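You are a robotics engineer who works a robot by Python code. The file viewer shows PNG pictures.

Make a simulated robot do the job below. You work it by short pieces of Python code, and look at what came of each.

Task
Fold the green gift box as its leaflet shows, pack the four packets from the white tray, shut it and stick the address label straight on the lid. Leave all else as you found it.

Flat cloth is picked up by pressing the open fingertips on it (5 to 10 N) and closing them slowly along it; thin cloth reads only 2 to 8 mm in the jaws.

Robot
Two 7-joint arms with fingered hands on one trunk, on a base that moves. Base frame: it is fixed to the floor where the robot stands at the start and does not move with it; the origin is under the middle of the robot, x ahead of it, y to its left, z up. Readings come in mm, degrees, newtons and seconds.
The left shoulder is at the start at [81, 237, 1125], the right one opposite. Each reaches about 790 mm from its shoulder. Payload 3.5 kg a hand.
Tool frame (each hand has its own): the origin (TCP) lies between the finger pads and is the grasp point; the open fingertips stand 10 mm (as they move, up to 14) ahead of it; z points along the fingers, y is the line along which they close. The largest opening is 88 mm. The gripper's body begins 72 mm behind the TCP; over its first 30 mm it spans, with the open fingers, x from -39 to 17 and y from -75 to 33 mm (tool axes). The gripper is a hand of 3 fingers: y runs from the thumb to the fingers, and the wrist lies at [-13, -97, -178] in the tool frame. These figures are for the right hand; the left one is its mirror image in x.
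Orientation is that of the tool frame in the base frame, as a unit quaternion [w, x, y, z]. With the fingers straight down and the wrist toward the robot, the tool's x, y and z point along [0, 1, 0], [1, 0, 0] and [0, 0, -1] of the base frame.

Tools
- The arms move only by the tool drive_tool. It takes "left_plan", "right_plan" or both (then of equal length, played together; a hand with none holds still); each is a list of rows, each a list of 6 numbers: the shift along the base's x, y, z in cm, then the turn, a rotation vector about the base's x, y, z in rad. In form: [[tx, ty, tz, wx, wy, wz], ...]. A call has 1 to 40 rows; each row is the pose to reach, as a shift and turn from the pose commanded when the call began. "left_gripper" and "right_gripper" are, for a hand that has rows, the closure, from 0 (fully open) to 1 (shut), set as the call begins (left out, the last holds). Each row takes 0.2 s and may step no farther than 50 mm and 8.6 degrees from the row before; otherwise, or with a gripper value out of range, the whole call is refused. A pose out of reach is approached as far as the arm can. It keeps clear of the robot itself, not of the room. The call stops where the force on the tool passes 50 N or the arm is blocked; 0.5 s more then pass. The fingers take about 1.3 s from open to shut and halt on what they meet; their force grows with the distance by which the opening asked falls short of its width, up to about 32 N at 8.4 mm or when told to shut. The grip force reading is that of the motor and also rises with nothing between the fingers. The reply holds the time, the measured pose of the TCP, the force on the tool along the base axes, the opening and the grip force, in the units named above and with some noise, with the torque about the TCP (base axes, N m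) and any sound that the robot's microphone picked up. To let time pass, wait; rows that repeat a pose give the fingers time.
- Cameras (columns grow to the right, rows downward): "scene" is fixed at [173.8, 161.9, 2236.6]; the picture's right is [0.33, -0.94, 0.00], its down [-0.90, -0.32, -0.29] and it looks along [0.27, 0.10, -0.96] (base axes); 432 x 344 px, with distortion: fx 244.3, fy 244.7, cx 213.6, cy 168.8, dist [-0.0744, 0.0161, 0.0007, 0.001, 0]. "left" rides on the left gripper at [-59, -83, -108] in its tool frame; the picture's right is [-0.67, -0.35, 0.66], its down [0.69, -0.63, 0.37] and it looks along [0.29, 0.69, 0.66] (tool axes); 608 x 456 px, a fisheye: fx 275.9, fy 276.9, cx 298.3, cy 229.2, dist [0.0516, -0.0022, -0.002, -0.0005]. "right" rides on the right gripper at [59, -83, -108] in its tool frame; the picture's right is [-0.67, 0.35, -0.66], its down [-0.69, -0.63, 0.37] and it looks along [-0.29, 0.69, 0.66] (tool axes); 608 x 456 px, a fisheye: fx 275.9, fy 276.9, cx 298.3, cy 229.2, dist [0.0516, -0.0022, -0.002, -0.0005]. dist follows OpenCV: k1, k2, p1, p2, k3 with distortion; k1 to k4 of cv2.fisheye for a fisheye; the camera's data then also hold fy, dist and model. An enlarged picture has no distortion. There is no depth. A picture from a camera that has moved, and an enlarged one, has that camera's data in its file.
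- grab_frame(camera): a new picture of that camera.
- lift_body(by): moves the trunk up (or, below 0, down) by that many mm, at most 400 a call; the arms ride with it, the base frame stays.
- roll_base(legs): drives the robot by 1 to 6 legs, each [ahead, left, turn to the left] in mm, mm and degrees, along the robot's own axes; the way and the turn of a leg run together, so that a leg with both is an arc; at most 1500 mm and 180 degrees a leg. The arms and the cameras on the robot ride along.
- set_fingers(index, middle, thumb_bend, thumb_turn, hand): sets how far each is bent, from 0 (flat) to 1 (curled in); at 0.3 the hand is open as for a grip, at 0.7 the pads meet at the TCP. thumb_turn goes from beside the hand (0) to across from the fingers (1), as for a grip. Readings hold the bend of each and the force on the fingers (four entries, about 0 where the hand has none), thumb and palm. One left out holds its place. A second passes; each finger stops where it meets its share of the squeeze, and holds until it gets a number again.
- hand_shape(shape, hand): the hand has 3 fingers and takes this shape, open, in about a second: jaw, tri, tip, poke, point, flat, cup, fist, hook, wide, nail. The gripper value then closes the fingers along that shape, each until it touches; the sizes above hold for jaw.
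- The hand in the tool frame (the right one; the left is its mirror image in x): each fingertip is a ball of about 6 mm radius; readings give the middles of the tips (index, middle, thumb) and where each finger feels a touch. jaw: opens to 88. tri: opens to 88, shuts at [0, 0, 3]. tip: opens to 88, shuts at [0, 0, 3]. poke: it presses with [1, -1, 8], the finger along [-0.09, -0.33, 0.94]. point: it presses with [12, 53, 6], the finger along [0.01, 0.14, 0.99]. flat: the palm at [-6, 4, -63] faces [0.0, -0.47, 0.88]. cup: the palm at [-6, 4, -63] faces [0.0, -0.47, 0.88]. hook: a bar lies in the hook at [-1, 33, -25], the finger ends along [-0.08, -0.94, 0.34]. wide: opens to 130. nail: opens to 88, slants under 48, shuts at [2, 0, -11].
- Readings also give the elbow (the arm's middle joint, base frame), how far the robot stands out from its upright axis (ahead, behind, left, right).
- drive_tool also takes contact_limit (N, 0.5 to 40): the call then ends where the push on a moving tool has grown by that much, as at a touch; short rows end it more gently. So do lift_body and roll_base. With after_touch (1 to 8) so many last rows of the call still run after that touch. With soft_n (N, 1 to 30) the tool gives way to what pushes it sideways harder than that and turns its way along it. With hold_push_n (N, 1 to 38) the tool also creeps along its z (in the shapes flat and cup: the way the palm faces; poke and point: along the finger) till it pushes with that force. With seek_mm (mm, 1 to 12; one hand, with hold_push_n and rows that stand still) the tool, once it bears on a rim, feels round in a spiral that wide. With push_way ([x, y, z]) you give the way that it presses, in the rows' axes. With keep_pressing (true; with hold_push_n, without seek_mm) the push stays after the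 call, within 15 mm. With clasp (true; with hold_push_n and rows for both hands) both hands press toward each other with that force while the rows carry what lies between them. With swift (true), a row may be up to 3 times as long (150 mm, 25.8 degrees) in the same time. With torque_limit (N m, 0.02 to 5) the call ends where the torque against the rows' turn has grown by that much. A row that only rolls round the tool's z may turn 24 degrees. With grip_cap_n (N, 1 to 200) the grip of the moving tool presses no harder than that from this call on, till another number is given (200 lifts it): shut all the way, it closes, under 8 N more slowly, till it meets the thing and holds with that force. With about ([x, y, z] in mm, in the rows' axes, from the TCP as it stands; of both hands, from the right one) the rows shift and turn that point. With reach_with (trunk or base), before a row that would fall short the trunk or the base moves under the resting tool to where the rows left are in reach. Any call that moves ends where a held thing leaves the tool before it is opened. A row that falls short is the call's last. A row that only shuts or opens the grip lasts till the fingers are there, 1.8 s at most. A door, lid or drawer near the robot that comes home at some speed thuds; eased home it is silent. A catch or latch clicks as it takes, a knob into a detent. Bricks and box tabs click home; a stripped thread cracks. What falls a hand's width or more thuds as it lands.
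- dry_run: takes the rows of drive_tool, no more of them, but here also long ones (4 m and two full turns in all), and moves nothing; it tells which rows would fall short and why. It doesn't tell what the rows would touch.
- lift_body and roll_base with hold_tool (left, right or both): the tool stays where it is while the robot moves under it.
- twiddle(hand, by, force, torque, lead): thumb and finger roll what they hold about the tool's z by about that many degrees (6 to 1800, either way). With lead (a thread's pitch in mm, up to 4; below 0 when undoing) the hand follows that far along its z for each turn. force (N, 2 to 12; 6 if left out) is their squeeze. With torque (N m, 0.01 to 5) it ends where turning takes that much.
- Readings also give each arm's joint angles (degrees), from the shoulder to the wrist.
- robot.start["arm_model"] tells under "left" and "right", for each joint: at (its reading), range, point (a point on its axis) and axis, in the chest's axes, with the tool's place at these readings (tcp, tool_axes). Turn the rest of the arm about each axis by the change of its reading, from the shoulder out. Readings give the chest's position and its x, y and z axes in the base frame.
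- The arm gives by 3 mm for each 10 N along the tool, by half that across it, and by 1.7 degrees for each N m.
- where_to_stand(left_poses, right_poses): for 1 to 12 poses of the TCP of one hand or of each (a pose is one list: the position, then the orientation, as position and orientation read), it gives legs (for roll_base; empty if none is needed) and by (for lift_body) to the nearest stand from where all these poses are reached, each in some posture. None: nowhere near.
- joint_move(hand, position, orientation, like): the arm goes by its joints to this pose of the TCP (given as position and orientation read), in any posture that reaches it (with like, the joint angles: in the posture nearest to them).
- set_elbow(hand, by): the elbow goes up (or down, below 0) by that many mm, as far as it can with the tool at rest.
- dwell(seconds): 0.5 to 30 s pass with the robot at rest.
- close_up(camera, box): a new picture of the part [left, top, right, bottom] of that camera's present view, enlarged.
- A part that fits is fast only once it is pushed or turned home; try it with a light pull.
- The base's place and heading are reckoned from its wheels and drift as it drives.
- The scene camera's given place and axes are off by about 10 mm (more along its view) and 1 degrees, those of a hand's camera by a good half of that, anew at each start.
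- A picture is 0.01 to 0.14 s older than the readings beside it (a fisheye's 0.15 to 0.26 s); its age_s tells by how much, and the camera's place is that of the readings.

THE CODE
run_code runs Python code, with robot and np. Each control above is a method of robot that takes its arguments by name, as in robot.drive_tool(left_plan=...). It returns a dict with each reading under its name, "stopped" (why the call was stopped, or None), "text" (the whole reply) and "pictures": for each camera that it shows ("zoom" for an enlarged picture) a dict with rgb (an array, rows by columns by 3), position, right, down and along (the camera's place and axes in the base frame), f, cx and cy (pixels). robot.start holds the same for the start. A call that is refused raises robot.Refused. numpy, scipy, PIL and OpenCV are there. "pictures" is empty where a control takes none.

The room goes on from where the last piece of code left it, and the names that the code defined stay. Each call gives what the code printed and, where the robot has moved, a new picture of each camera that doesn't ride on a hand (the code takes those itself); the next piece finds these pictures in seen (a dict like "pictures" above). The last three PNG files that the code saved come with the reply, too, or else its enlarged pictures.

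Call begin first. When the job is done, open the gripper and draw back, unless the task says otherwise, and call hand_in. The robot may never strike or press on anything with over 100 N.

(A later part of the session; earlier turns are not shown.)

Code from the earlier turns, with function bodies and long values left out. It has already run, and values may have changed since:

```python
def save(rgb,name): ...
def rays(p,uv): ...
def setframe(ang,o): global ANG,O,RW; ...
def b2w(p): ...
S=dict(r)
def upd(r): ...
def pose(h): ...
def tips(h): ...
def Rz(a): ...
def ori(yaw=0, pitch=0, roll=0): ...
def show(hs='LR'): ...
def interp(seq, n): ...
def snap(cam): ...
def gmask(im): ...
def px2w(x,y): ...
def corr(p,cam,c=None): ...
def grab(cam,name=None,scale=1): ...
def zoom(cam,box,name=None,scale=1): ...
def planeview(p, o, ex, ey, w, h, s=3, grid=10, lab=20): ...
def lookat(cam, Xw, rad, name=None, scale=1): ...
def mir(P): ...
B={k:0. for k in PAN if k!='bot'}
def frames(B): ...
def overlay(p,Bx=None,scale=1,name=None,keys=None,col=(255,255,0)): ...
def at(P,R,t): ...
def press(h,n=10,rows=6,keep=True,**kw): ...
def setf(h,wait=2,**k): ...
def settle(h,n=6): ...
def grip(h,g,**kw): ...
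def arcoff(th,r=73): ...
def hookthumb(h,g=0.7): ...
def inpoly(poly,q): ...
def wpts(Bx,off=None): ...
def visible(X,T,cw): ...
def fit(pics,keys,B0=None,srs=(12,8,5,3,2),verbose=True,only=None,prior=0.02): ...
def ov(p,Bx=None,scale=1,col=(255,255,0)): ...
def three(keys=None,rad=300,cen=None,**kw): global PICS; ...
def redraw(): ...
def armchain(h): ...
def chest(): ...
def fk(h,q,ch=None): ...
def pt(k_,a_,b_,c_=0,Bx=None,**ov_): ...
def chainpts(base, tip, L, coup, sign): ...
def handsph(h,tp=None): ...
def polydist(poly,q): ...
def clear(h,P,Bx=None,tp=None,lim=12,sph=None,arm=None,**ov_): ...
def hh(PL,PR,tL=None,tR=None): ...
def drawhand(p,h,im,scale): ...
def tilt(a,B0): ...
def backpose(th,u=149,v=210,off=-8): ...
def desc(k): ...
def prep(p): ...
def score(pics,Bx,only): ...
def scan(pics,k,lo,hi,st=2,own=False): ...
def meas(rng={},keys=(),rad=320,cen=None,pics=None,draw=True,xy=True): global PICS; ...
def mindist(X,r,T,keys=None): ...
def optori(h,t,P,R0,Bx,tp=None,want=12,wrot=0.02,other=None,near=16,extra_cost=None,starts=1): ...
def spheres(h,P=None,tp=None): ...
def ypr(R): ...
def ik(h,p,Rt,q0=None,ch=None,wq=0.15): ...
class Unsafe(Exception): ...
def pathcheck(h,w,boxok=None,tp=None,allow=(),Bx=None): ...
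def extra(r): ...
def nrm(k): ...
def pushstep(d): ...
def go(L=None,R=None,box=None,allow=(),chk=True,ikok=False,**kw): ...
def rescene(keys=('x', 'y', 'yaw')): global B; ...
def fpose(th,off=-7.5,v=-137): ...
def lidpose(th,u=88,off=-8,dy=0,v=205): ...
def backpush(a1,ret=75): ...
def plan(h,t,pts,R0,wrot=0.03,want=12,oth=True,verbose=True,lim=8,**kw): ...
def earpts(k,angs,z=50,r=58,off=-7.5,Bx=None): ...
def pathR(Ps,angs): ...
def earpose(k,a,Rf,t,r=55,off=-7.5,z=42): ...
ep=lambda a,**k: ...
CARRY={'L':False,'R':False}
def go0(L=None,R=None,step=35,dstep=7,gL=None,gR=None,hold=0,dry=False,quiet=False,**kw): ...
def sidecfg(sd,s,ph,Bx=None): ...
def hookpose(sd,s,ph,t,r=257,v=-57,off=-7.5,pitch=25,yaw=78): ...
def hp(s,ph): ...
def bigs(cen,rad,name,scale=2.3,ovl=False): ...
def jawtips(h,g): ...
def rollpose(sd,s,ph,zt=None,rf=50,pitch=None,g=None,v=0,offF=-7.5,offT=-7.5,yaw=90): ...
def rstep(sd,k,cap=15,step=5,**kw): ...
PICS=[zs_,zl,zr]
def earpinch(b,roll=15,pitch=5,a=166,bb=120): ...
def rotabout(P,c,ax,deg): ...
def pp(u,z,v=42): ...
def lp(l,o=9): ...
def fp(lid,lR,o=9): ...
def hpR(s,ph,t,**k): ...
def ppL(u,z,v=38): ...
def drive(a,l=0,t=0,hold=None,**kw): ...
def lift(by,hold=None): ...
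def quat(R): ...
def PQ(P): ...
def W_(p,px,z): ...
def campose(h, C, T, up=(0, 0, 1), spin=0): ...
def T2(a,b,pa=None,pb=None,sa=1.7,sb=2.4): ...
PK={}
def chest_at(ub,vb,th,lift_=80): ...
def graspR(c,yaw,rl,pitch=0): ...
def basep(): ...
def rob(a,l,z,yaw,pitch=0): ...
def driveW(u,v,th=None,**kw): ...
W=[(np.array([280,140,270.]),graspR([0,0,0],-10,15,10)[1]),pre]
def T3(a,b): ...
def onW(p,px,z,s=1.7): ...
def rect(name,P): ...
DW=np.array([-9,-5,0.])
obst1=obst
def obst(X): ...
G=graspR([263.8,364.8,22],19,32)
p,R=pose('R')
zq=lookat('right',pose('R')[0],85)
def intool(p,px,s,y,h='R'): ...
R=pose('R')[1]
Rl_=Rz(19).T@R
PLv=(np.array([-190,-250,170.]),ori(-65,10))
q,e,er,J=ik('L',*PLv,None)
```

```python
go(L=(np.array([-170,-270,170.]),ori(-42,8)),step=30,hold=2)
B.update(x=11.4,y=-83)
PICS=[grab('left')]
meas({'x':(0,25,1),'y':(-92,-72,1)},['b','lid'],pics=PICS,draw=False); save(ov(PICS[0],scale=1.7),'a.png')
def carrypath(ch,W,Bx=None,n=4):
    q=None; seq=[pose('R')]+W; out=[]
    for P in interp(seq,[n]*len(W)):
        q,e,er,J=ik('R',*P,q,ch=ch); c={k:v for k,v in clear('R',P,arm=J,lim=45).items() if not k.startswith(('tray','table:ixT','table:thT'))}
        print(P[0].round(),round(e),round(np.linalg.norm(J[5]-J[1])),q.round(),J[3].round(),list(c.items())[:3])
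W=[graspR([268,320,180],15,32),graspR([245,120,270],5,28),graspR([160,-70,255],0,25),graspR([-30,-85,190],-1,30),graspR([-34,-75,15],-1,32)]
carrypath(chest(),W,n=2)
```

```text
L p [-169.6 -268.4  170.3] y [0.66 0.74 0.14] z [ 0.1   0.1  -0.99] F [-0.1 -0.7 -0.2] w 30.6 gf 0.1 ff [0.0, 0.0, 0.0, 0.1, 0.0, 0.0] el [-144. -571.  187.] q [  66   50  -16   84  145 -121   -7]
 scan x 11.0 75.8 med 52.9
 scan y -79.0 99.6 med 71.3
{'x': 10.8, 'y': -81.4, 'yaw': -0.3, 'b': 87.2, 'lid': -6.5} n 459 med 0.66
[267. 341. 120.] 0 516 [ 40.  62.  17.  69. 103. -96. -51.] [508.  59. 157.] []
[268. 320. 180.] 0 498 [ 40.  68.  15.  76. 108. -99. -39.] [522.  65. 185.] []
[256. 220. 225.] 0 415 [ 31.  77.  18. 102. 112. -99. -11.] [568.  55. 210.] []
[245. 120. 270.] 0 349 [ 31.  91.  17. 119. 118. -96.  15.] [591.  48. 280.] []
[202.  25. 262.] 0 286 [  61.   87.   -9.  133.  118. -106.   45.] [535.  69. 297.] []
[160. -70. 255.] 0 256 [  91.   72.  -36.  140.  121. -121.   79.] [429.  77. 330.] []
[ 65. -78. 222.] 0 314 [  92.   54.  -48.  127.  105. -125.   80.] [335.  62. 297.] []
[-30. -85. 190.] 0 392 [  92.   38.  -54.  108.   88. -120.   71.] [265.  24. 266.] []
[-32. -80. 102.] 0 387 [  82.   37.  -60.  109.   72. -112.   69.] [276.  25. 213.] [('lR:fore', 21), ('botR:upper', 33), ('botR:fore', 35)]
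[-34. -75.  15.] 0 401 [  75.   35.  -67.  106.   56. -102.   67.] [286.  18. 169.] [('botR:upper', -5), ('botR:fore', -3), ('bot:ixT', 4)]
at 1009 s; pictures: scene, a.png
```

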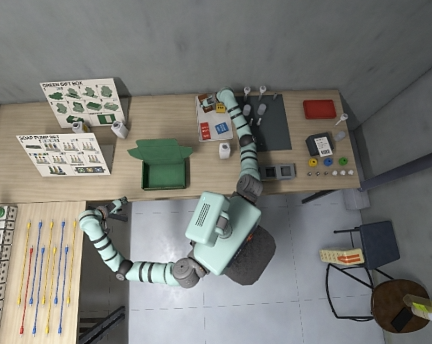

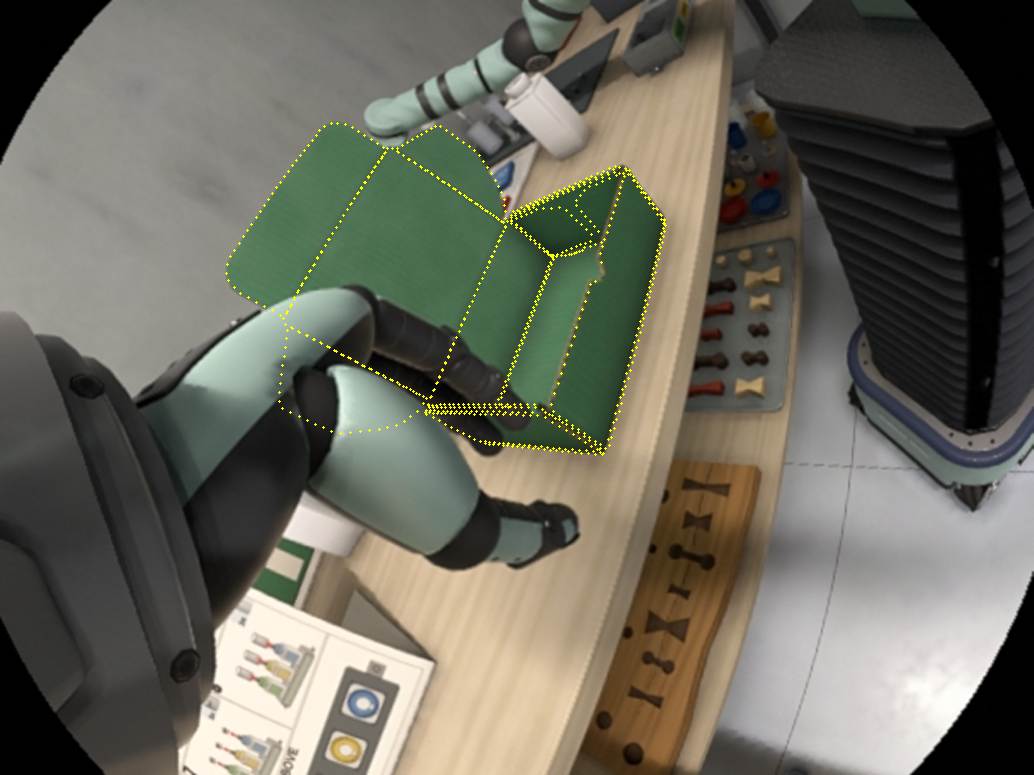

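```python
go(R=[graspR([268,330,170],17,32),graspR([255,170,250],5,30)],step=20,hold=1,allow=('tray',))
b,th=basep(); STA=b.copy(); driveW(b[0],b[1]-110); lift(90,hold='both'); show()
PICS=[grab('left')]
meas({'x':(0,25,1),'y':(-92,-72,1)},['b','lid'],pics=PICS,draw=False)
W=[graspR([235,-70,245],2,30),graspR([-30,-90,190],-1,32),graspR([-34,-75,15],-1,32)]
carrypath(chest(),W,n=3)
```

```text
R p [254.7 171.8 250.3] y [-1.   -0.09  0.  ] z [-0.05  0.5  -0.87] F [-0.7  0.2 -1.1] w 50.8 gf 16.1 ff [15.5, 0.0, 0.0, 0.1, 15.6, 0.0] el [585.  50. 239.] q [  29   83   20  113  113 -100    5]
base (array([ 367.13, -567.75]), 50.55)
chest [ 366. -567.  351.] [-0.07  0.06  1.  ] [-279.0, 176.0]
L p [-168.8 -374.9  170.4] y [0.67 0.73 0.14] z [ 0.1   0.1  -0.99] F [ 0.2 -0.6  0.7] w 30.6 gf 0.0 ff [0.1, 0.0, 0.0, 0.0, 0.0, 0.1] el [ -99. -676.  236.] q [  55   39  -16   74  132 -119  -21]
R p [258.5  63.8 249.6] y [-1.   -0.09 -0.  ] z [-0.04  0.5  -0.87] F [ 0.2  0.1 -1.2] w 50.8 gf 15.9 ff [15.6, 0.0, 0.0, 0.0, 15.6, 0.1] el [592. -87. 261.] q [ 22  68  12 113  96 -94  -2]
 scan x 9.0 55.3 med 43.1
 scan y -73.0 65.5 med 53.6
{'x': 14.7, 'y': -75.8, 'yaw': 0.7, 'b': 85.8, 'lid': -2.2} n 358 med 0.77
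[251.  19. 248.] 0 336 [ 21.  70.   9. 122.  94. -95.   9.] [597. -87. 262.] []
[243. -25. 247.] 0 298 [ 22.  71.   5. 131.  92. -97.  21.] [596. -84. 271.] []
[235. -70. 245.] 0 262 [  27.   73.   -1.  139.   91. -101.   34.] [586. -76. 283.] []
[147. -77. 227.] 0 307 [  45.   57.  -21.  129.   81. -111.   41.] [481. -67. 249.] []
[ 58. -83. 208.] 0 371 [  54.   43.  -31.  113.   69. -110.   39.] [397. -84. 235.] []
[-30. -90. 190.] 0 445 [  63.   31.  -38.   93.   58. -101.   34.] [ 325. -113.  242.] []
[-31. -85. 132.] 0 454 [ 58.  31. -42.  91.  50. -91.  32.] [ 338. -118.  218.] []
[-33. -80.  73.] 0 470 [ 55.  30. -46.  86.  43. -81.  30.] [ 346. -127.  199.] [('eFL:ix', 21), ('eFL:ixT', 21), ('tL:ix', 21)]
[-34. -75.  15.] 0 492 [ 52.  27. -49.  78.  35. -71.  28.] [ 348. -138.  182.] [('bot:ixT', 4), ('bot:thT', 4), ('eFL:ix', 10)]
at 1016 s; pictures: scene
```

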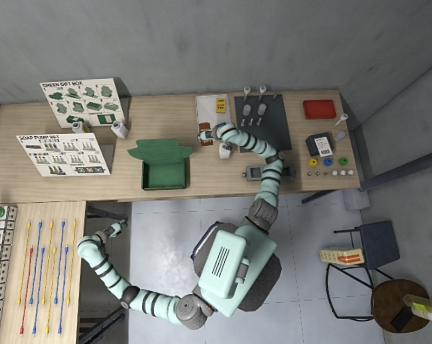

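```python
go(R=[graspR([240,-85,240],2,30),graspR([130,-105,200],0,32),graspR([-25,-85,130],0,32)],step=22,hold=2)
PICS=[grab('left'),grab('right')]
meas({'x':(4,25,1),'y':(-88,-68,1)},['b','lid','f'],pics=PICS,draw=False); save(ov(PICS[1],scale=1.7),'a.png'); save(ov(PICS[0],scale=1.7),'b.png')
```

```text
R p [-26.7 -84.3 129.6] y [-1. -0.  0.] z [-0.    0.53 -0.85] F [ 0.5 -0.1  0.1] w 50.0 gf 16.0 ff [15.2, 0.0, 0.0, 0.0, 15.2, 0.1] el [ 349. -113.  220.] q [ 58  32 -43  93  50 -90  32]
 scan x 12.0 93.4 med 75.3
 scan y -74.0 95.7 med 73.1
{'x': 12.7, 'y': -76.7, 'yaw': -0.0, 'b': 84.7, 'lid': -1.8, 'f': 87.4} n 525 med 0.7
at 1022 s; pictures: scene, a.png, b.png
```

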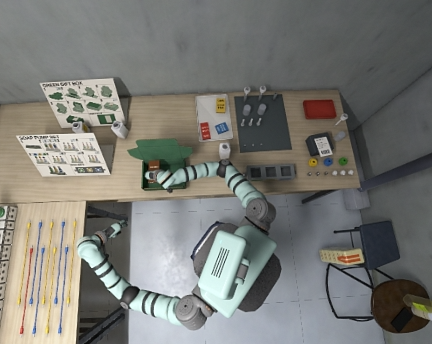

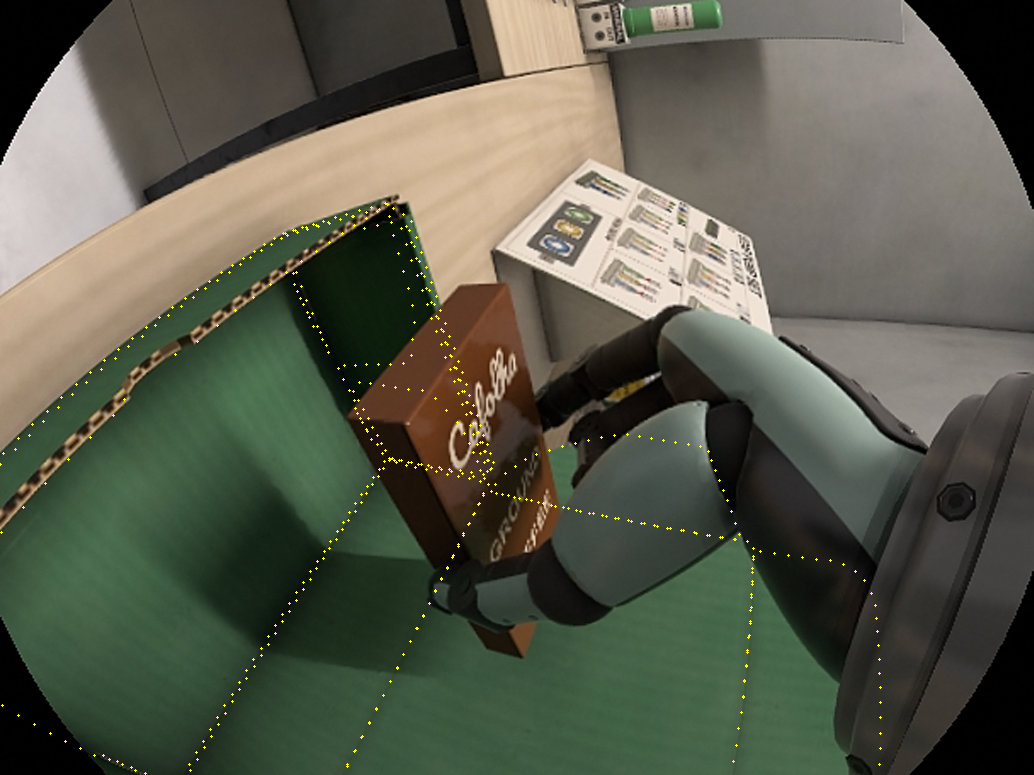

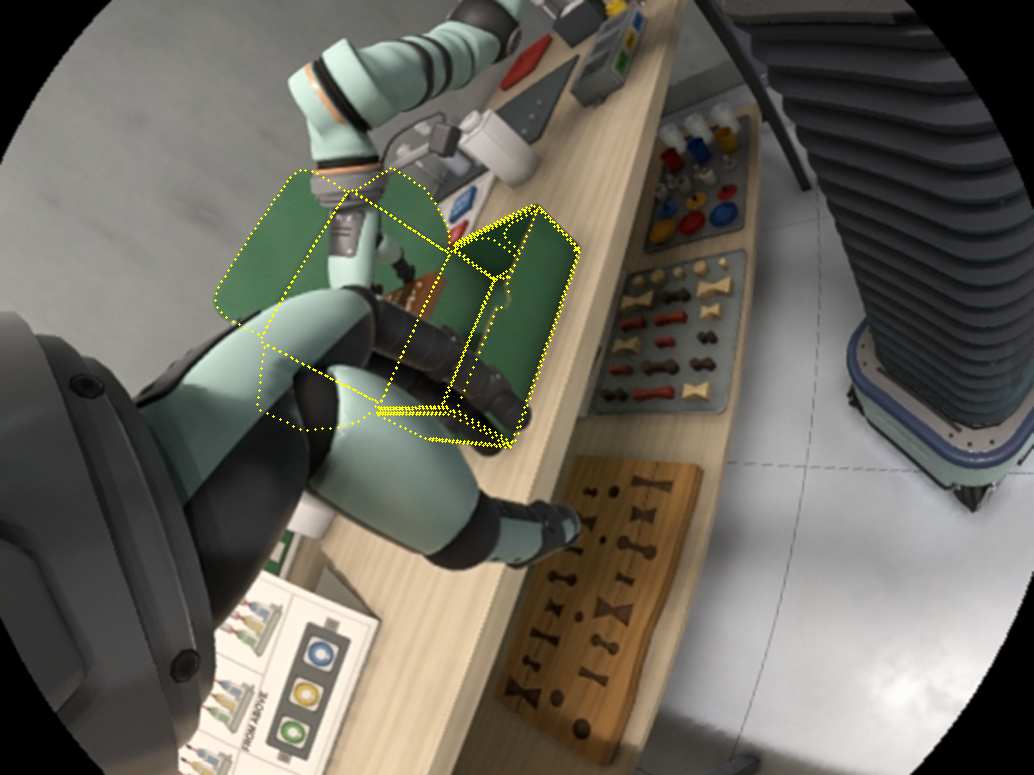

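```python
def placeR(u,v,z,rl,du=2): 
    X=pt('bot',u-du,v,0); return graspR([X[0],X[1],z],B['yaw'],rl)
P=placeR(-40,7,12,32)
for z in (60,30,11): 
    Pz=placeR(-40,7,z,32); print(z,clear('R',Pz,lim=20))
go(R=[placeR(-40,7,95,32),placeR(-40,7,24,32)],step=12,hold=1,box=['bot'],contact_limit=6)
go(R=placeR(-40,7,5,32),step=3,box=['bot'],allow=('table',),contact_limit=3); print(tips('R').round(1))
```

```text
60 {}
30 {'f:cam': 14, 'eFL:ix': 16, 'bot:ixT': 19, 'bot:thT': 19}
11 {'bot:ixT': 0, 'bot:thT': 0, 'table:ixT': 3, 'table:thT': 3, 'f:cam': 7, 'bot:ix': 9, 'table:ix': 12, 'bot:th': 13, 'table:th': 16, 'eFL:ix': 17}
R p [-28.2 -70.   23.5] y [-1. -0.  0.] z [-0.    0.53 -0.85] F [ 0.6  0.6 -0.1] w 50.0 gf 15.9 ff [15.3, 0.1, 0.0, 0.1, 15.1, 0.0] el [ 358. -134.  180.] q [ 51  29 -48  81  36 -71  27]
  > stopped in row 6 (right hand): the force on the tool changed by as much as was asked; the commanded pose now lies on the row's line, as far along as the tool got
R p [-29.4 -70.2  13.5] y [-1. -0.  0.] z [-0.    0.53 -0.85] F [ 0.2 -0.3  0.8] w 49.9 gf 15.8 ff [15.0, 0.0, 0.0, 0.0, 15.1, 0.1] el [ 357. -135.  183.] q [ 51  28 -48  80  34 -69  26]
STOPPED stopped in row 6 (right hand): the force on the tool changed by as much as was asked; the commanded pose now lies on the row's line, as far along as the tool got
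[[-59.6 -68.3  11.2]
 [-28.2 -90.8  59.1]
 [  3.8 -69.2  11.5]]
at 1028 s; pictures: scene
```

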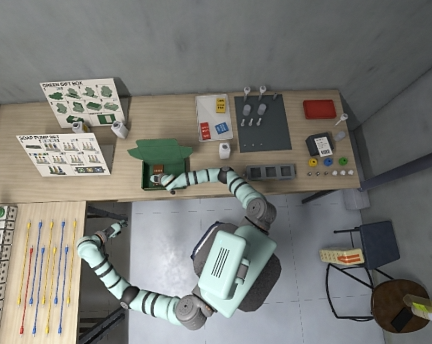

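```python
CARRY['R']=False
p,R=pose('R')
go(R=(p+[0,0,0.5],R),gR=0.27,hold=5,box=['bot'],allow=('table',))
go(R=(p+[0,-5,115],R),step=15,box=['bot'],allow=('table',),hold=1)
grab('right','a.png',1.7); bigs(pt('bot',0,0,30),170,'b.png')
```

```text
R p [-28.7 -70.2  12.5] y [-1. -0.  0.] z [-0.    0.53 -0.85] F [ 0.1  0.3 -1.1] w 64.7 gf 0.1 ff [0.0, 0.0, 0.1, 0.0, 0.0, 0.0] el [ 361. -137.  182.] q [ 51  29 -48  80  35 -69  26]
R p [-26.9 -76.4 128.9] y [-1. -0.  0.] z [-0.    0.53 -0.85] F [-0.  -0.3 -0.9] w 64.7 gf 0.2 ff [0.1, 0.0, 0.1, 0.0, 0.0, 0.0] el [ 348. -115.  216.] q [ 57  32 -41  91  50 -89  29]
at 1033 s; pictures: scene, a.png, b.png
```

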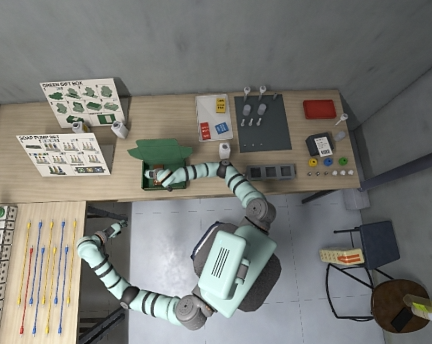

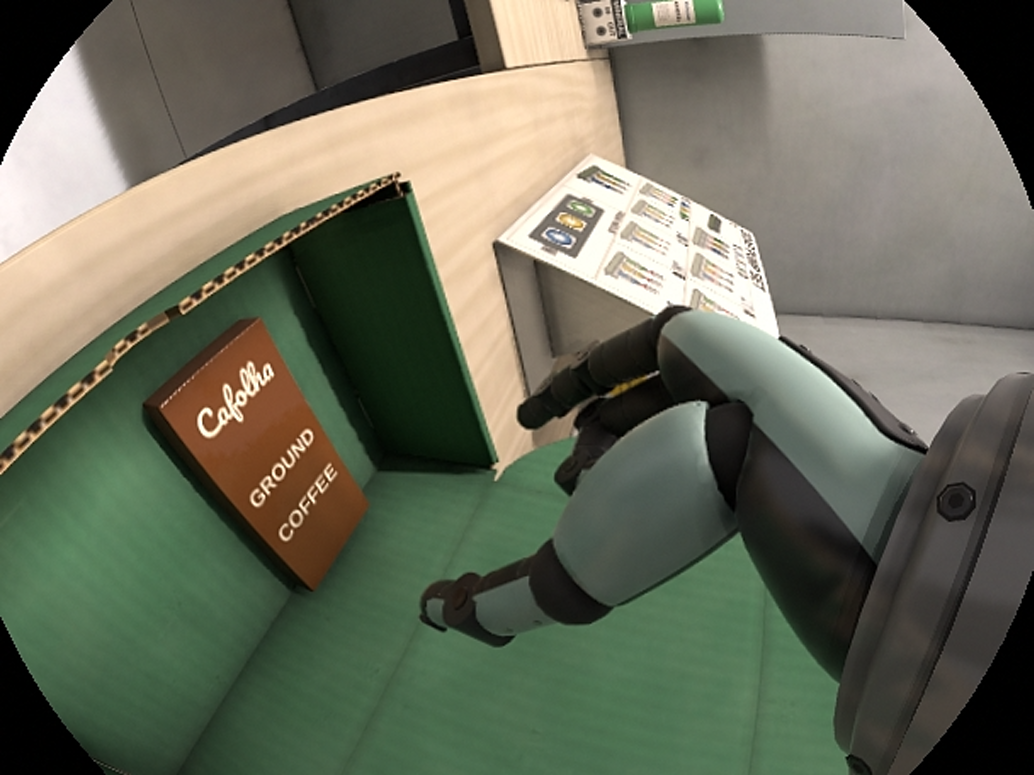

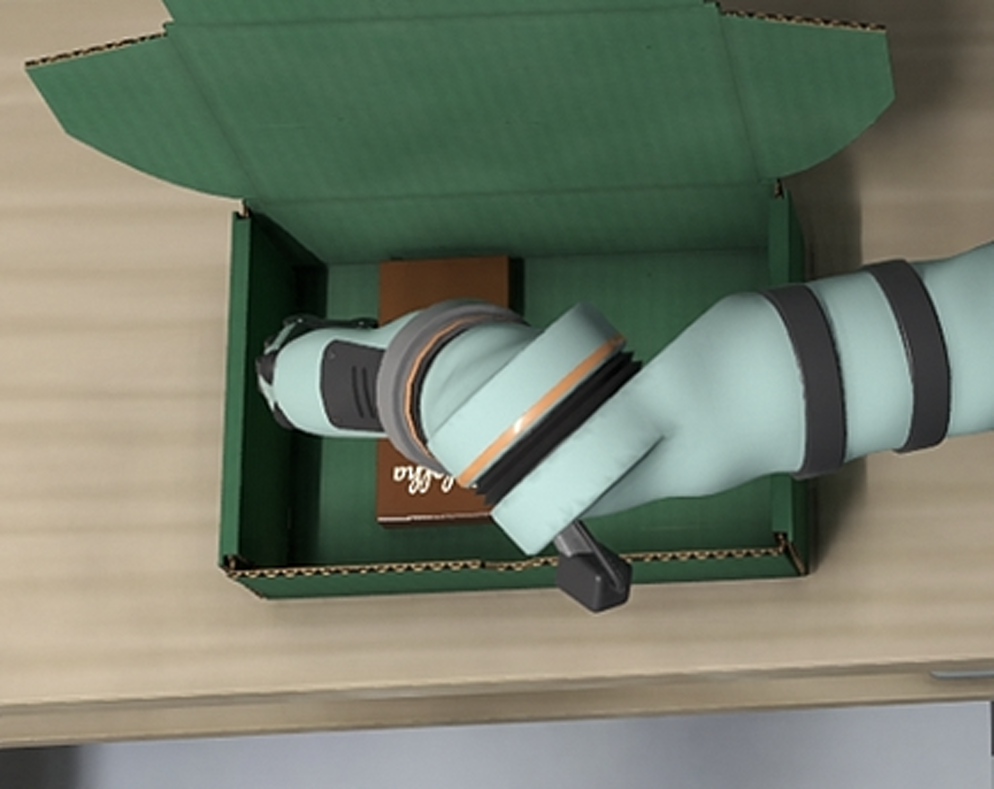

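```python
DW=np.array([-7,-1,0.])
for nm,c,yaw in (('red',[260,205,12],7),('blue',[363,218,12],19),('blue',[363,218,12],-71)):
  for rl in (0,12,24):
    for pit in (0,-12):
        P=graspR(c,yaw,rl,pit); q,e,er,J=ik('R',*P,[25,65,10,90,100,-90,-20])
        print(nm,yaw,rl,pit,round(e),round(np.linalg.norm(J[5]-J[1])),q.round(),J[3].round(),[(k,v) for k,v in clear('R',P,arm=J,lim=60).items() if not k.startswith(('tray','table'))][:3])
```

```text
red 7 0 0 13 590 [ 60.  52. -57.  12. 150. -79. -69.] [418. -66. 275.] [('botR:fore', 41), ('botR:cam', 53)]
red 7 0 -12 13 590 [ 64.  50. -60.  12. 137. -79. -61.] [399. -68. 283.] [('botR:fore', 53), ('botR:cam', 54)]
red 7 12 0 0 582 [ 46.  47.   3.  30.  94. -81. -64.] [449. -77. 233.] [('botR:fore', 19), ('botR:cam', 30)]
red 7 12 -12 0 579 [ 49.  47.  -5.  34.  85. -81. -53.] [438. -76. 238.] [('botR:cam', 28), ('botR:fore', 30)]
red 7 24 0 0 552 [ 33.  47.   4.  53.  88. -69. -63.] [496. -98. 191.] [('botR:fore', -2), ('botR:cam', 11), ('botR:wrist', 39)]
red 7 24 -12 0 546 [ 36.  49.  -5.  56.  77. -70. -47.] [489. -91. 202.] [('botR:cam', 7), ('botR:fore', 9), ('botR:wrist', 43)]
blue 19 0 0 23 590 [  56.   50.   71.   12.   36. -105.  -80.] [463. -60. 276.] [('pegs:cam', 36), ('pegs:flange', 49), ('pegs:wrist', 58)]
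blue 19 0 -12 16 590 [ 59.  59. -65.  12. 151. -88. -77.] [448. -59. 284.] []
blue 19 12 0 6 590 [ 50.  52.  35.  12.  76. -97. -87.] [471. -61. 270.] [('pegs:cam', 40), ('pegs:flange', 41), ('pegs:wrist', 50)]
blue 19 12 -12 0 584 [ 44.  54.   3.  27.  94. -92. -74.] [480. -68. 249.] [('botR:fore', 54)]
blue 19 24 0 0 573 [ 31.  52.  16.  39. 103. -87. -85.] [523. -89. 211.] [('pegs:flange', 36), ('pegs:wrist', 44), ('pegs:cam', 51)]
blue 19 24 -12 0 552 [ 27.  54.   7.  52.  93. -80. -72.] [540. -96. 205.] [('botR:fore', 51)]
blue -71 0 0 0 518 [ 21.  48.  11.  68.  52. -73.  36.] [ 546. -120.  172.] [('botR:cam', 17), ('botR:fore', 17), ('botR:wrist', 30)]
blue -71 0 -12 0 549 [ 31.  54.  -0.  54.  66. -81.  36.] [524. -89. 212.] [('botR:fore', 34), ('botR:cam', 42)]
blue -71 12 0 0 514 [ 23.  47.   6.  70.  42. -78.  41.] [ 534. -118.  171.] [('botR:fore', -1), ('botR:wrist', 14), ('botR:cam', 22)]
blue -71 12 -12 0 544 [ 33.  52.  -4.  57.  55. -86.  42.] [508. -89. 209.] [('botR:fore', 20), ('botR:cam', 47), ('botR:wrist', 50)]
blue -71 24 0 0 514 [ 26.  47.  -1.  70.  33. -83.  46.] [ 521. -114.  173.] [('botR:fore', -10), ('botR:wrist', 3), ('botR:flange', 28)]
blue -71 24 -12 0 545 [ 36.  50.  -9.  56.  45. -91.  47.] [489. -89. 206.] [('botR:fore', 10), ('botR:wrist', 42), ('botR:flange', 54)]
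at 1033 s; pictures: none, as the robot has not moved
```

```python
go(R=[graspR([130,-105,200],0,30),graspR([240,-85,240],2,25),graspR([280,64,250],0,22)],gR=0.2,step=28,hold=1)
lift(-88,hold='both'); driveW(STA[0]+4,STA[1]-2,contact_limit=8); show()
pl=grab('left'); PICS=[pl]
meas({'x':(0,25,1),'y':(-92,-68,1)},['b','lid'],pics=PICS,draw=False); save(ov(pl,scale=1.7),'a.png')
DW=np.array([B['x']-20.4,B['y']+78.1,0]); print(DW)
G=graspR([364,366,14],-4,20); pre=(G[0]+[0,-20,80],G[1]); q,e,er,J=ik('R',*G,None); print(np.linalg.norm(J[5]-J[1]),clear('R',G,arm=J,lim=45))
go(R=[graspR([340,280,200],-4,20),pre],step=25,hold=2)
zb=lookat('right',[364,366,15],110,'b.png',1.7)
```

```text
R p [281.1  64.5 246.6] y [-1.  0. -0.] z [ 0.    0.37 -0.93] F [ 0.1 -0.5 -0.6] w 70.2 gf 0.1 ff [0.1, 0.0, 0.0, 0.0, 0.0, 0.0] el [604. -87. 272.] q [ 20  71  14 110 103 -97   4]
chest [ 345. -548.  264.] [-0.14  0.12  0.98] [-192.0, 263.0]
base (array([ 371.54, -463.18]), 50.05)
L p [-164.8 -270.9  171.5] y [0.67 0.73 0.14] z [ 0.1   0.1  -0.99] F [-0.3  0.1 -0.2] w 30.6 gf 0.0 ff [0.0, 0.0, 0.1, 0.1, 0.0, 0.1] el [-140. -571.  187.] q [  65   50  -16   84  144 -121   -8]
R p [284.9 169.8 246.2] y [-1.  0.  0.] z [ 0.    0.37 -0.93] F [ 0.3  0.9 -0.3] w 70.2 gf 0.1 ff [0.1, 0.1, 0.1, 0.0, 0.0, 0.1] el [602.  39. 246.] q [  25   85   23  109  119 -102   10]
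 scan x 14.0 84.8 med 59.0
 scan y -78.0 85.8 med 56.6
{'x': 13.5, 'y': -79.7, 'yaw': -0.3, 'b': 88.3, 'lid': -8.1} n 427 med 0.66
[-6.91 -1.6   0.  ]
545.3549879917235 {'tray:ixT': -6, 'tray:thT': -6, 'tray:ix': -4, 'tray:th': -2, 'table:ixT': 6, 'table:thT': 6, 'tray:mid': 13, 'tray:midT': 14, 'table:ix': 18, 'table:th': 20, 'tray:thb': 28, 'pegs:cam': 29, 'table:mid': 35, 'table:midT': 36, 'pegs:fore': 42}
R p [365.  346.4  92.6] y [-1.    0.07  0.  ] z [ 0.02  0.34 -0.94] F [-0.3 -0.4 -0.2] w 70.2 gf 0.1 ff [0.0, 0.0, 0.1, 0.0, 0.1, 0.0] el [562.  41. 161.] q [ 29  66  23  68 101 -96 -34]
at 1045 s; pictures: scene, a.png, b.png
```

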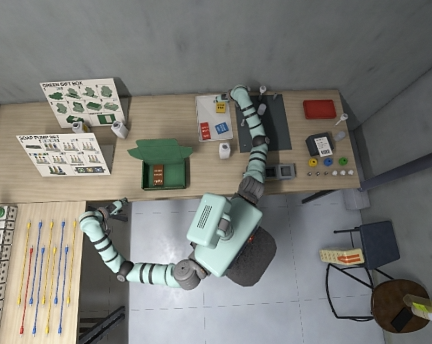

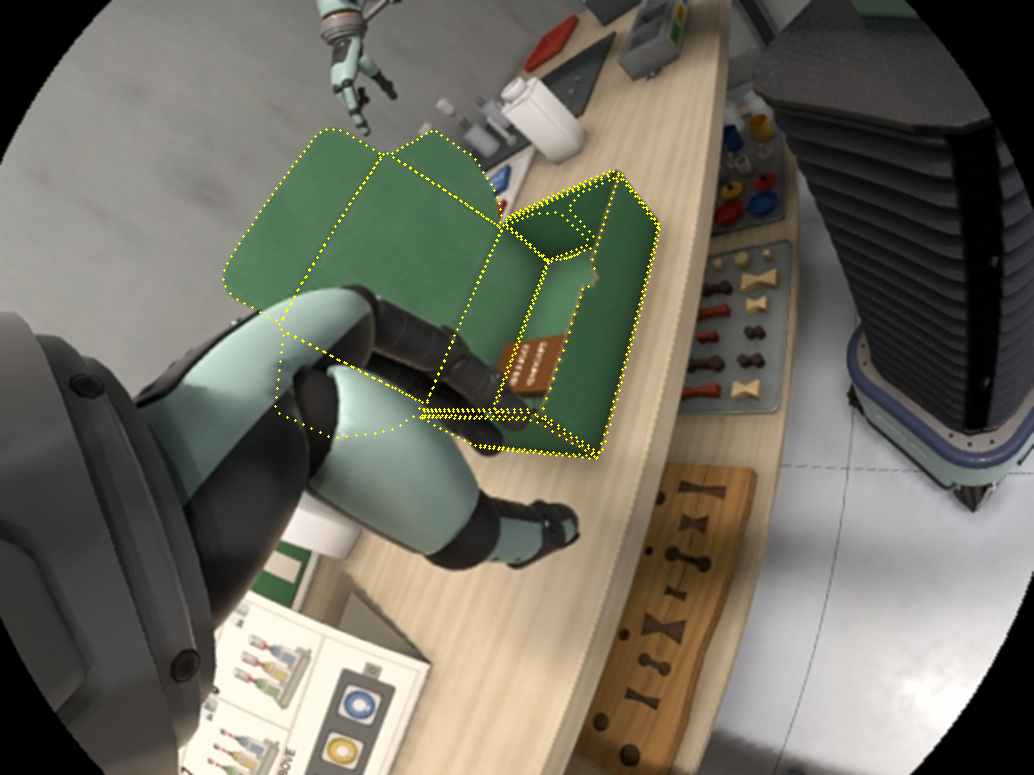

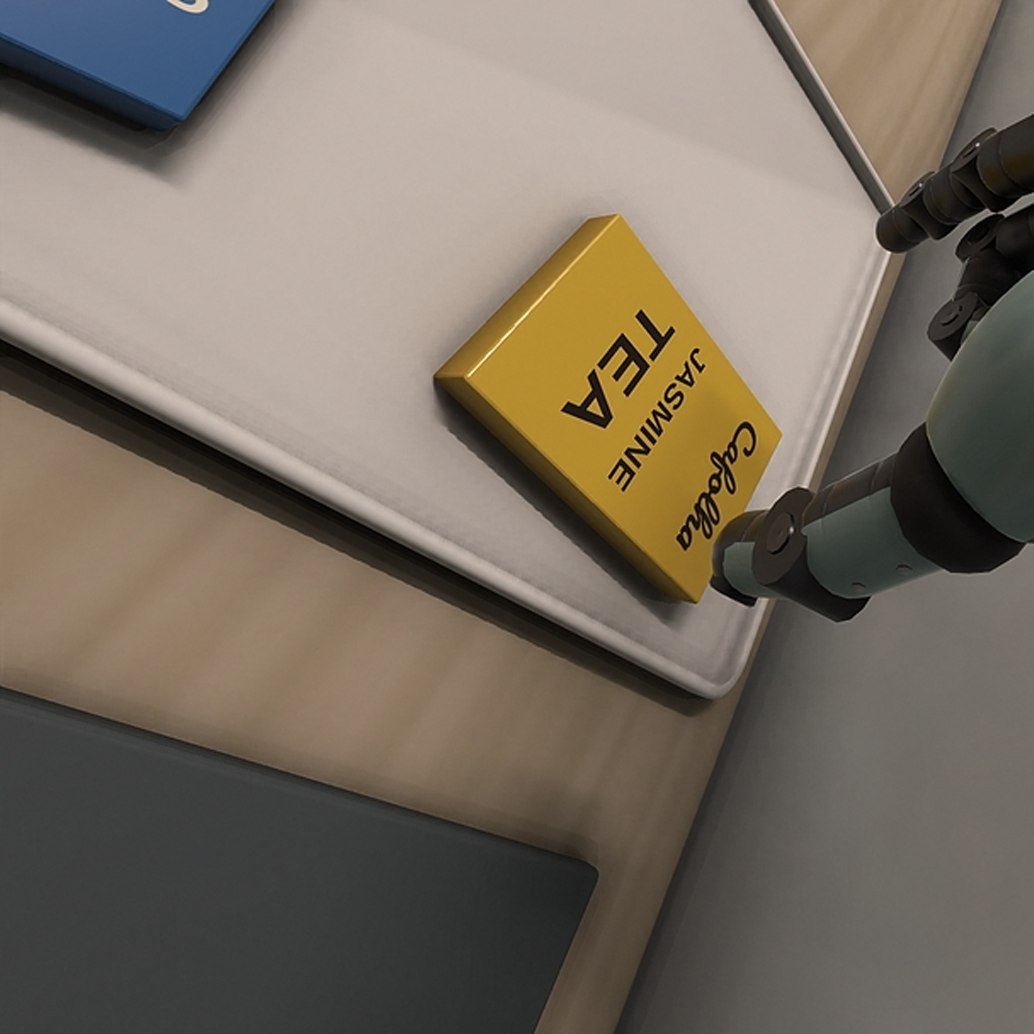

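```python
for z in (17,20,23): rect('yellow',[onW(zb,p,z) for p in((781,436),(697,602),(468,378),(618,215))])
print('rim',onW(zb,(480,568),12),onW(zb,(650,668),12))
rect('yellow',[onW(zb,p,20) for p in((781,436),(697,602),(468,378),(618,215))])
def pick(nm,rl,g,pit=0,dv=0,du=0,rise=1.2,cap=16):
    c=PK[nm]['c']; G=graspR([c[0]+du,c[1]+dv,24],PK[nm]['yaw'],rl,pit)
    go(R=[(G[0]+[0,0,30],G[1]),(G[0]+[0,0,6],G[1])],gR=g,step=12,hold=2,allow=('tray',))
    go(R=(G[0]+[0,0,-16],G[1]),step=4,contact_limit=3,allow=('tray','table'),quiet=True); t=tips('R'); print(t.round(1),S['right_touch'])
    lookat('right',pose('R')[0],80,'a.png',1.5)
    if min(t[0,2],t[2,2])>14.5: print('touched high'); return False
    p=pose('R')[0]
    go(R=(p+[0,0,rise-1],G[1]),step=2,hold=1,allow=('tray','table'),quiet=True)
    go(R=(None,None),gR=1.0,hold=9,grip_cap_n=cap,allow=('tray','table')); print(S['right_fingertips'])
    CARRY['R']=True; p=pose('R')[0]
    go(R=(p+[0,0,40],G[1]),step=6,hold=3,allow=('tray','table'))
    global zq; zq=lookat('right',pose('R')[0],85,'b.png',1.6); return True
pick('yellow',20,0.2,dv=-1)
```

```text
yellow [366.6 370.9  17. ] 56.9 99.9 -4.5 -4.8
yellow [368.  368.5  20. ] 55.8 98.0 -4.5 -4.8
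yellow [369.4 366.1  23. ] 54.7 96.1 -4.5 -4.8
rim [418.35 352.56  12.  ] [417.68 416.9   12.  ]
yellow [368.  368.5  20. ] 55.8 98.0 -4.5 -4.8
R p [367.3 367.4  27.7] y [-1.    0.08 -0.  ] z [ 0.03  0.35 -0.94] F [ 0.  -1.  -0.1] w 70.2 gf 0.0 ff [0.1, 0.0, 0.0, 0.0, 0.0, 0.1] el [540.  36. 139.] q [ 31  61  22  59  95 -89 -46]
  > stopped in row 6 (right hand): the force on the tool changed by as much as was asked; the commanded pose now lies on the row's line, as far along as the tool got
[[325.4 371.4  10.5]
 [367.9 360.1  52.2]
 [408.6 363.8  10.5]] [None, None, [3.2, -47.6, 6.3]]
R p [368.1 365.9  13.4] y [-1.    0.08 -0.  ] z [ 0.03  0.34 -0.94] F [ 0.3 -0.9  2.4] w 51.0 gf 16.5 ff [16.4, 0.0, 0.1, 0.0, 17.1, 0.0] el [539.  36. 135.] q [ 31  60  22  58  94 -87 -48]
[[-0.7, 31.7, 3.7], [-7.9, -2.1, -48.5], [0.5, -32.7, 2.2]]
R p [369.7 367.   53.8] y [-1.    0.08 -0.  ] z [ 0.03  0.34 -0.94] F [ 0.3 -0.1 -1.5] w 51.2 gf 16.0 ff [15.6, 0.0, 0.0, 0.0, 15.6, 0.0] el [545.  41. 154.] q [ 32  63  22  60  97 -92 -42]
at 1054 s; pictures: scene, a.png, b.png
```

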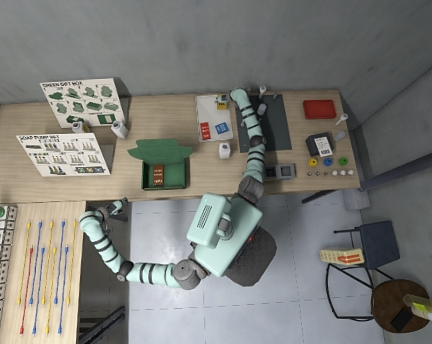

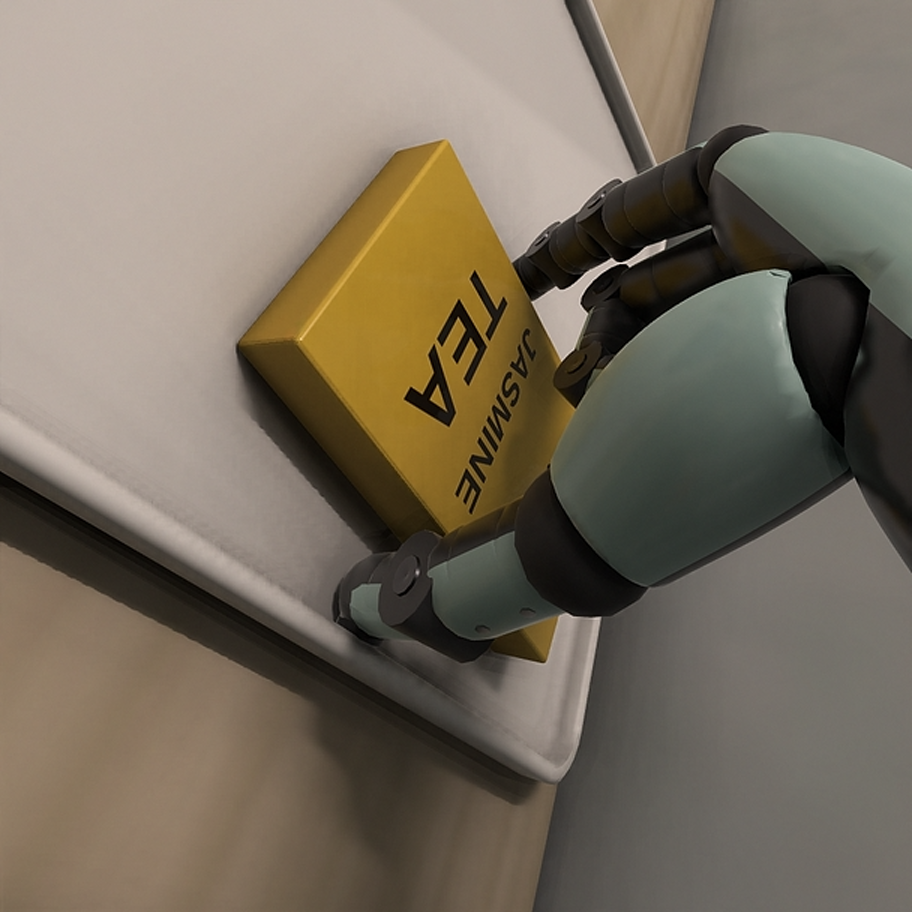

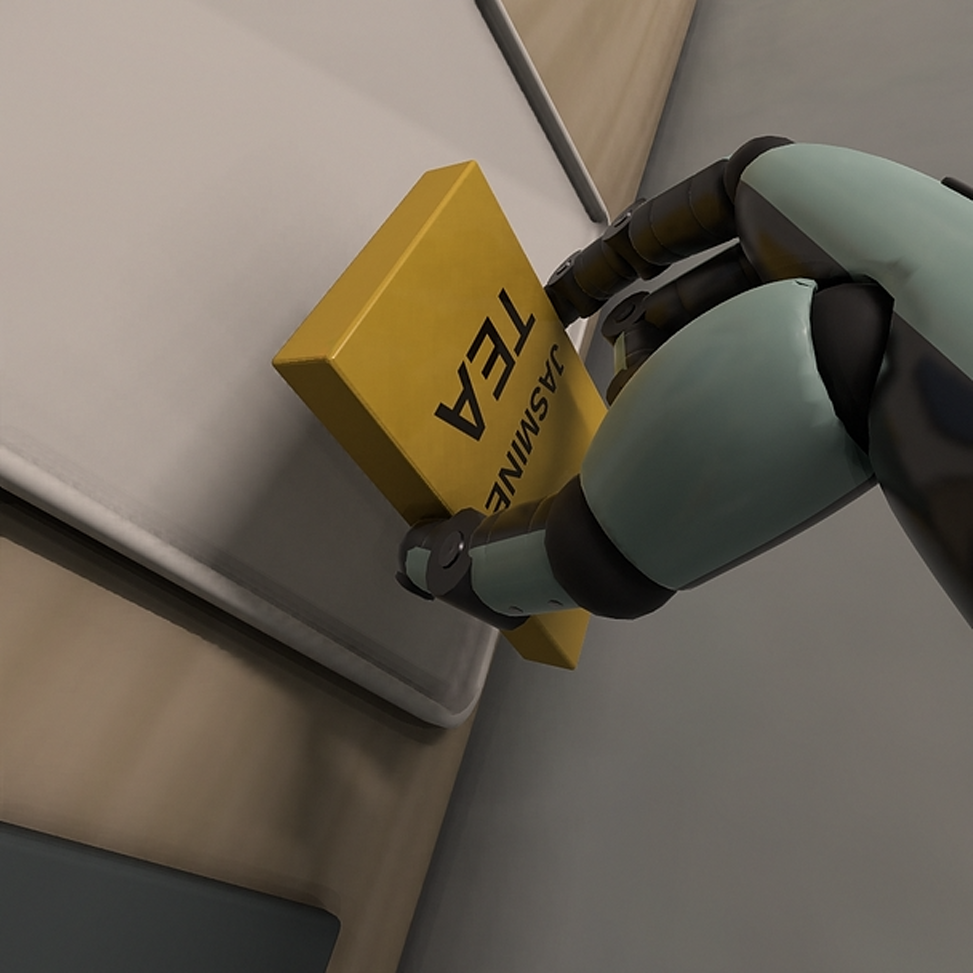

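```python
Rl_=Rz(PK['yellow']['yaw']).T@pose('R')[1]
for px in ((332,360),(273,363),(573,669),(524,658)): print((Rl_@intool(zq,px,1.6,-27.5)).round(1))
def tobox(rl,u,lift_by=90,back=108):
    go(R=[graspR([pose('R')[0][0]-15,pose('R')[0][1]-20,190],0,rl),graspR([265,170,250],0,rl)],step=20,hold=1,allow=('tray',),quiet=True)
    b,th=basep(); driveW(b[0],b[1]-back)
    if lift_by: lift(lift_by,hold='both')
    go(R=[graspR([240,-85,240],0,rl),graspR([150,-100,200],0,rl),graspR([B['x']+u,-80,130],0,rl)],step=22,hold=2)
    global PICS; PICS=[grab('left'),grab('right')]
    meas({'x':(4,25,1),'y':(-88,-68,1)},['b','lid','f'],pics=PICS,draw=False); save(ov(PICS[1],scale=1.7),'a.png')
tobox(20,45)
for z in (60,30,11): print(z,clear('R',placeR(45,12,z,20,0.5),lim=20))
```

```text
[ 27.5 -45.    4. ]
[ 27.5 -45.1  -9.7]
[27.5 56.1  4.2]
[27.5 56.1 -8.9]
base (array([ 368.94, -567.31]), 50.25)
chest [ 373. -571.  357.] [-0.06  0.05  1.  ] [-283.0, 172.0]
R p [ 60.  -82.1 133.4] y [-1.  0. -0.] z [ 0.    0.35 -0.94] F [ 0.4 -0.1 -0.1] w 50.8 gf 15.9 ff [15.2, 0.0, 0.0, 0.1, 15.2, 0.1] el [426. -99. 213.] q [ 47  42 -32 106  66 -94  32]
 scan x 16.0 104.6 med 64.9
 scan y -71.0 138.1 med 104.1
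{'x': 14.1, 'y': -74.5, 'yaw': -1.1, 'b': 87.3, 'lid': -4.9, 'f': 86.4} n 604 med 0.79
60 {}
30 {'bot:ixT': 18, 'bot:thT': 19}
11 {'bot:ixT': -1, 'bot:thT': 0, 'table:ixT': 2, 'table:thT': 3, 'sR:cam': 9, 'bot:ix': 10, 'tR:cam': 10, 'f:cam': 12, 'iR:cam': 13, 'table:ix': 13, 'bot:th': 14, 'eFR:cam': 14, 'table:th': 17}
at 1066 s; pictures: scene, a.png
```

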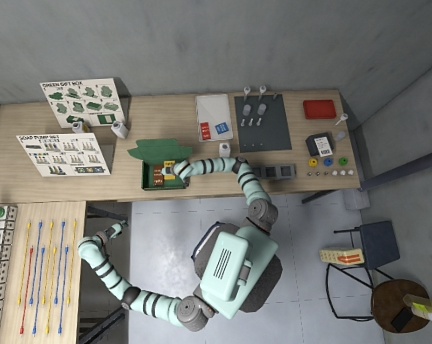

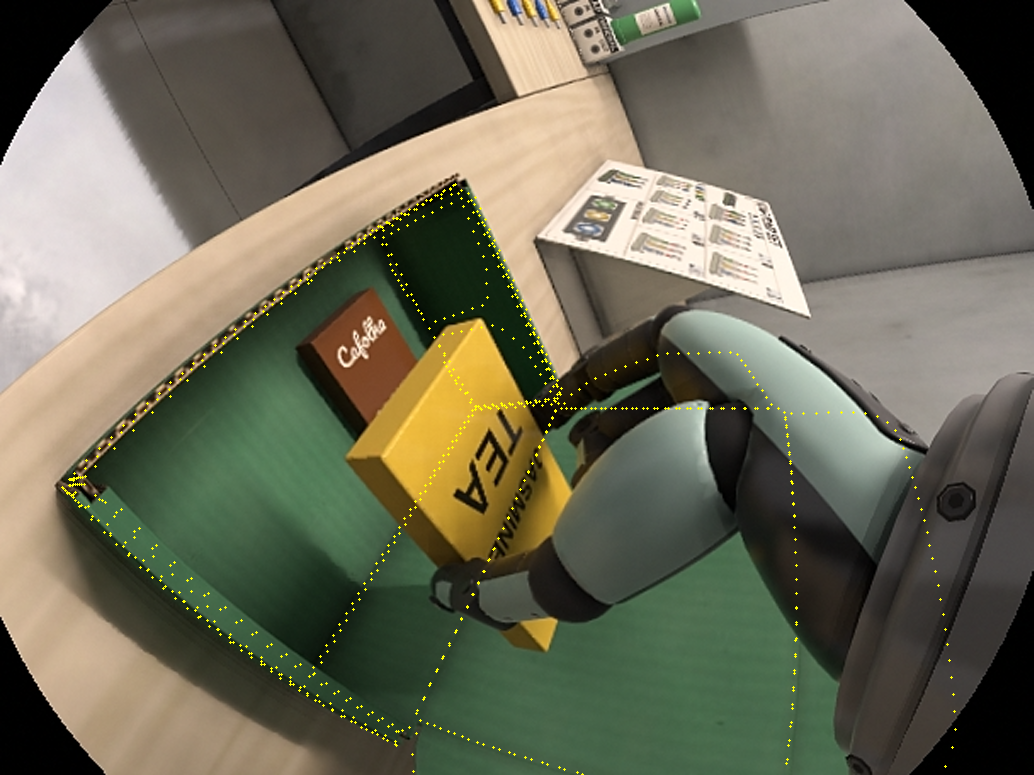

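```python
def put(u,v,rl,zexp,gopen,pit=0):
    def PP(z):
        X=pt('bot',u,v,0); return graspR([X[0],X[1],z],B['yaw'],rl,pit)
    go(R=[PP(95),PP(zexp+10)],step=12,hold=1,box=['bot'],contact_limit=6,quiet=True)
    if S['stopped']: show('R'); return False
    go(R=PP(zexp-7),step=3,box=['bot'],allow=('table',),contact_limit=3); print(tips('R').round(1))
    p=pose('R')[0]
    if p[2]>zexp+5 or not S['stopped']: print('unexpected height'); return False
    CARRY['R']=False; R=PP(0)[1]
    go(R=(p+[0,0,0.5],R),gR=gopen,hold=5,box=['bot'],allow=('table',))
    go(R=(p+[0,-5,130-p[2]],R),step=15,box=['bot'],allow=('table',),hold=1,quiet=True)
    grab('right','a.png',1.7); return True
put(46,8,20,12.5,0.27)
```

```text
> stopped in row 4 (right hand): the force on the tool changed by as much as was asked; the commanded pose now lies on the row's line, as far along as the tool got
R p [ 57.8 -66.2  13.5] y [-1.    0.02 -0.  ] z [ 0.01  0.33 -0.94] F [ 0.1  1.1 -0.7] w 50.7 gf 15.8 ff [15.9, 0.0, 0.1, 0.0, 15.4, 0.0] el [ 439. -130.  166.] q [ 38  37 -36  94  50 -73  21]
STOPPED stopped in row 4 (right hand): the force on the tool changed by as much as was asked; the commanded pose now lies on the row's line, as far along as the tool got
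[[ 26.2 -63.6  10.2]
 [ 59.9 -76.2  62.8]
 [ 90.3 -64.4  11.1]]
R p [ 58.9 -66.2  11.8] y [-1.    0.02 -0.  ] z [ 0.01  0.34 -0.94] F [ 0.7  0.1 -0.3] w 65.3 gf 0.1 ff [0.0, 0.0, 0.0, 0.1, 0.1, 0.1] el [ 445. -129.  163.] q [ 38  37 -36  94  49 -73  21]
at 1076 s; pictures: scene, a.png
```

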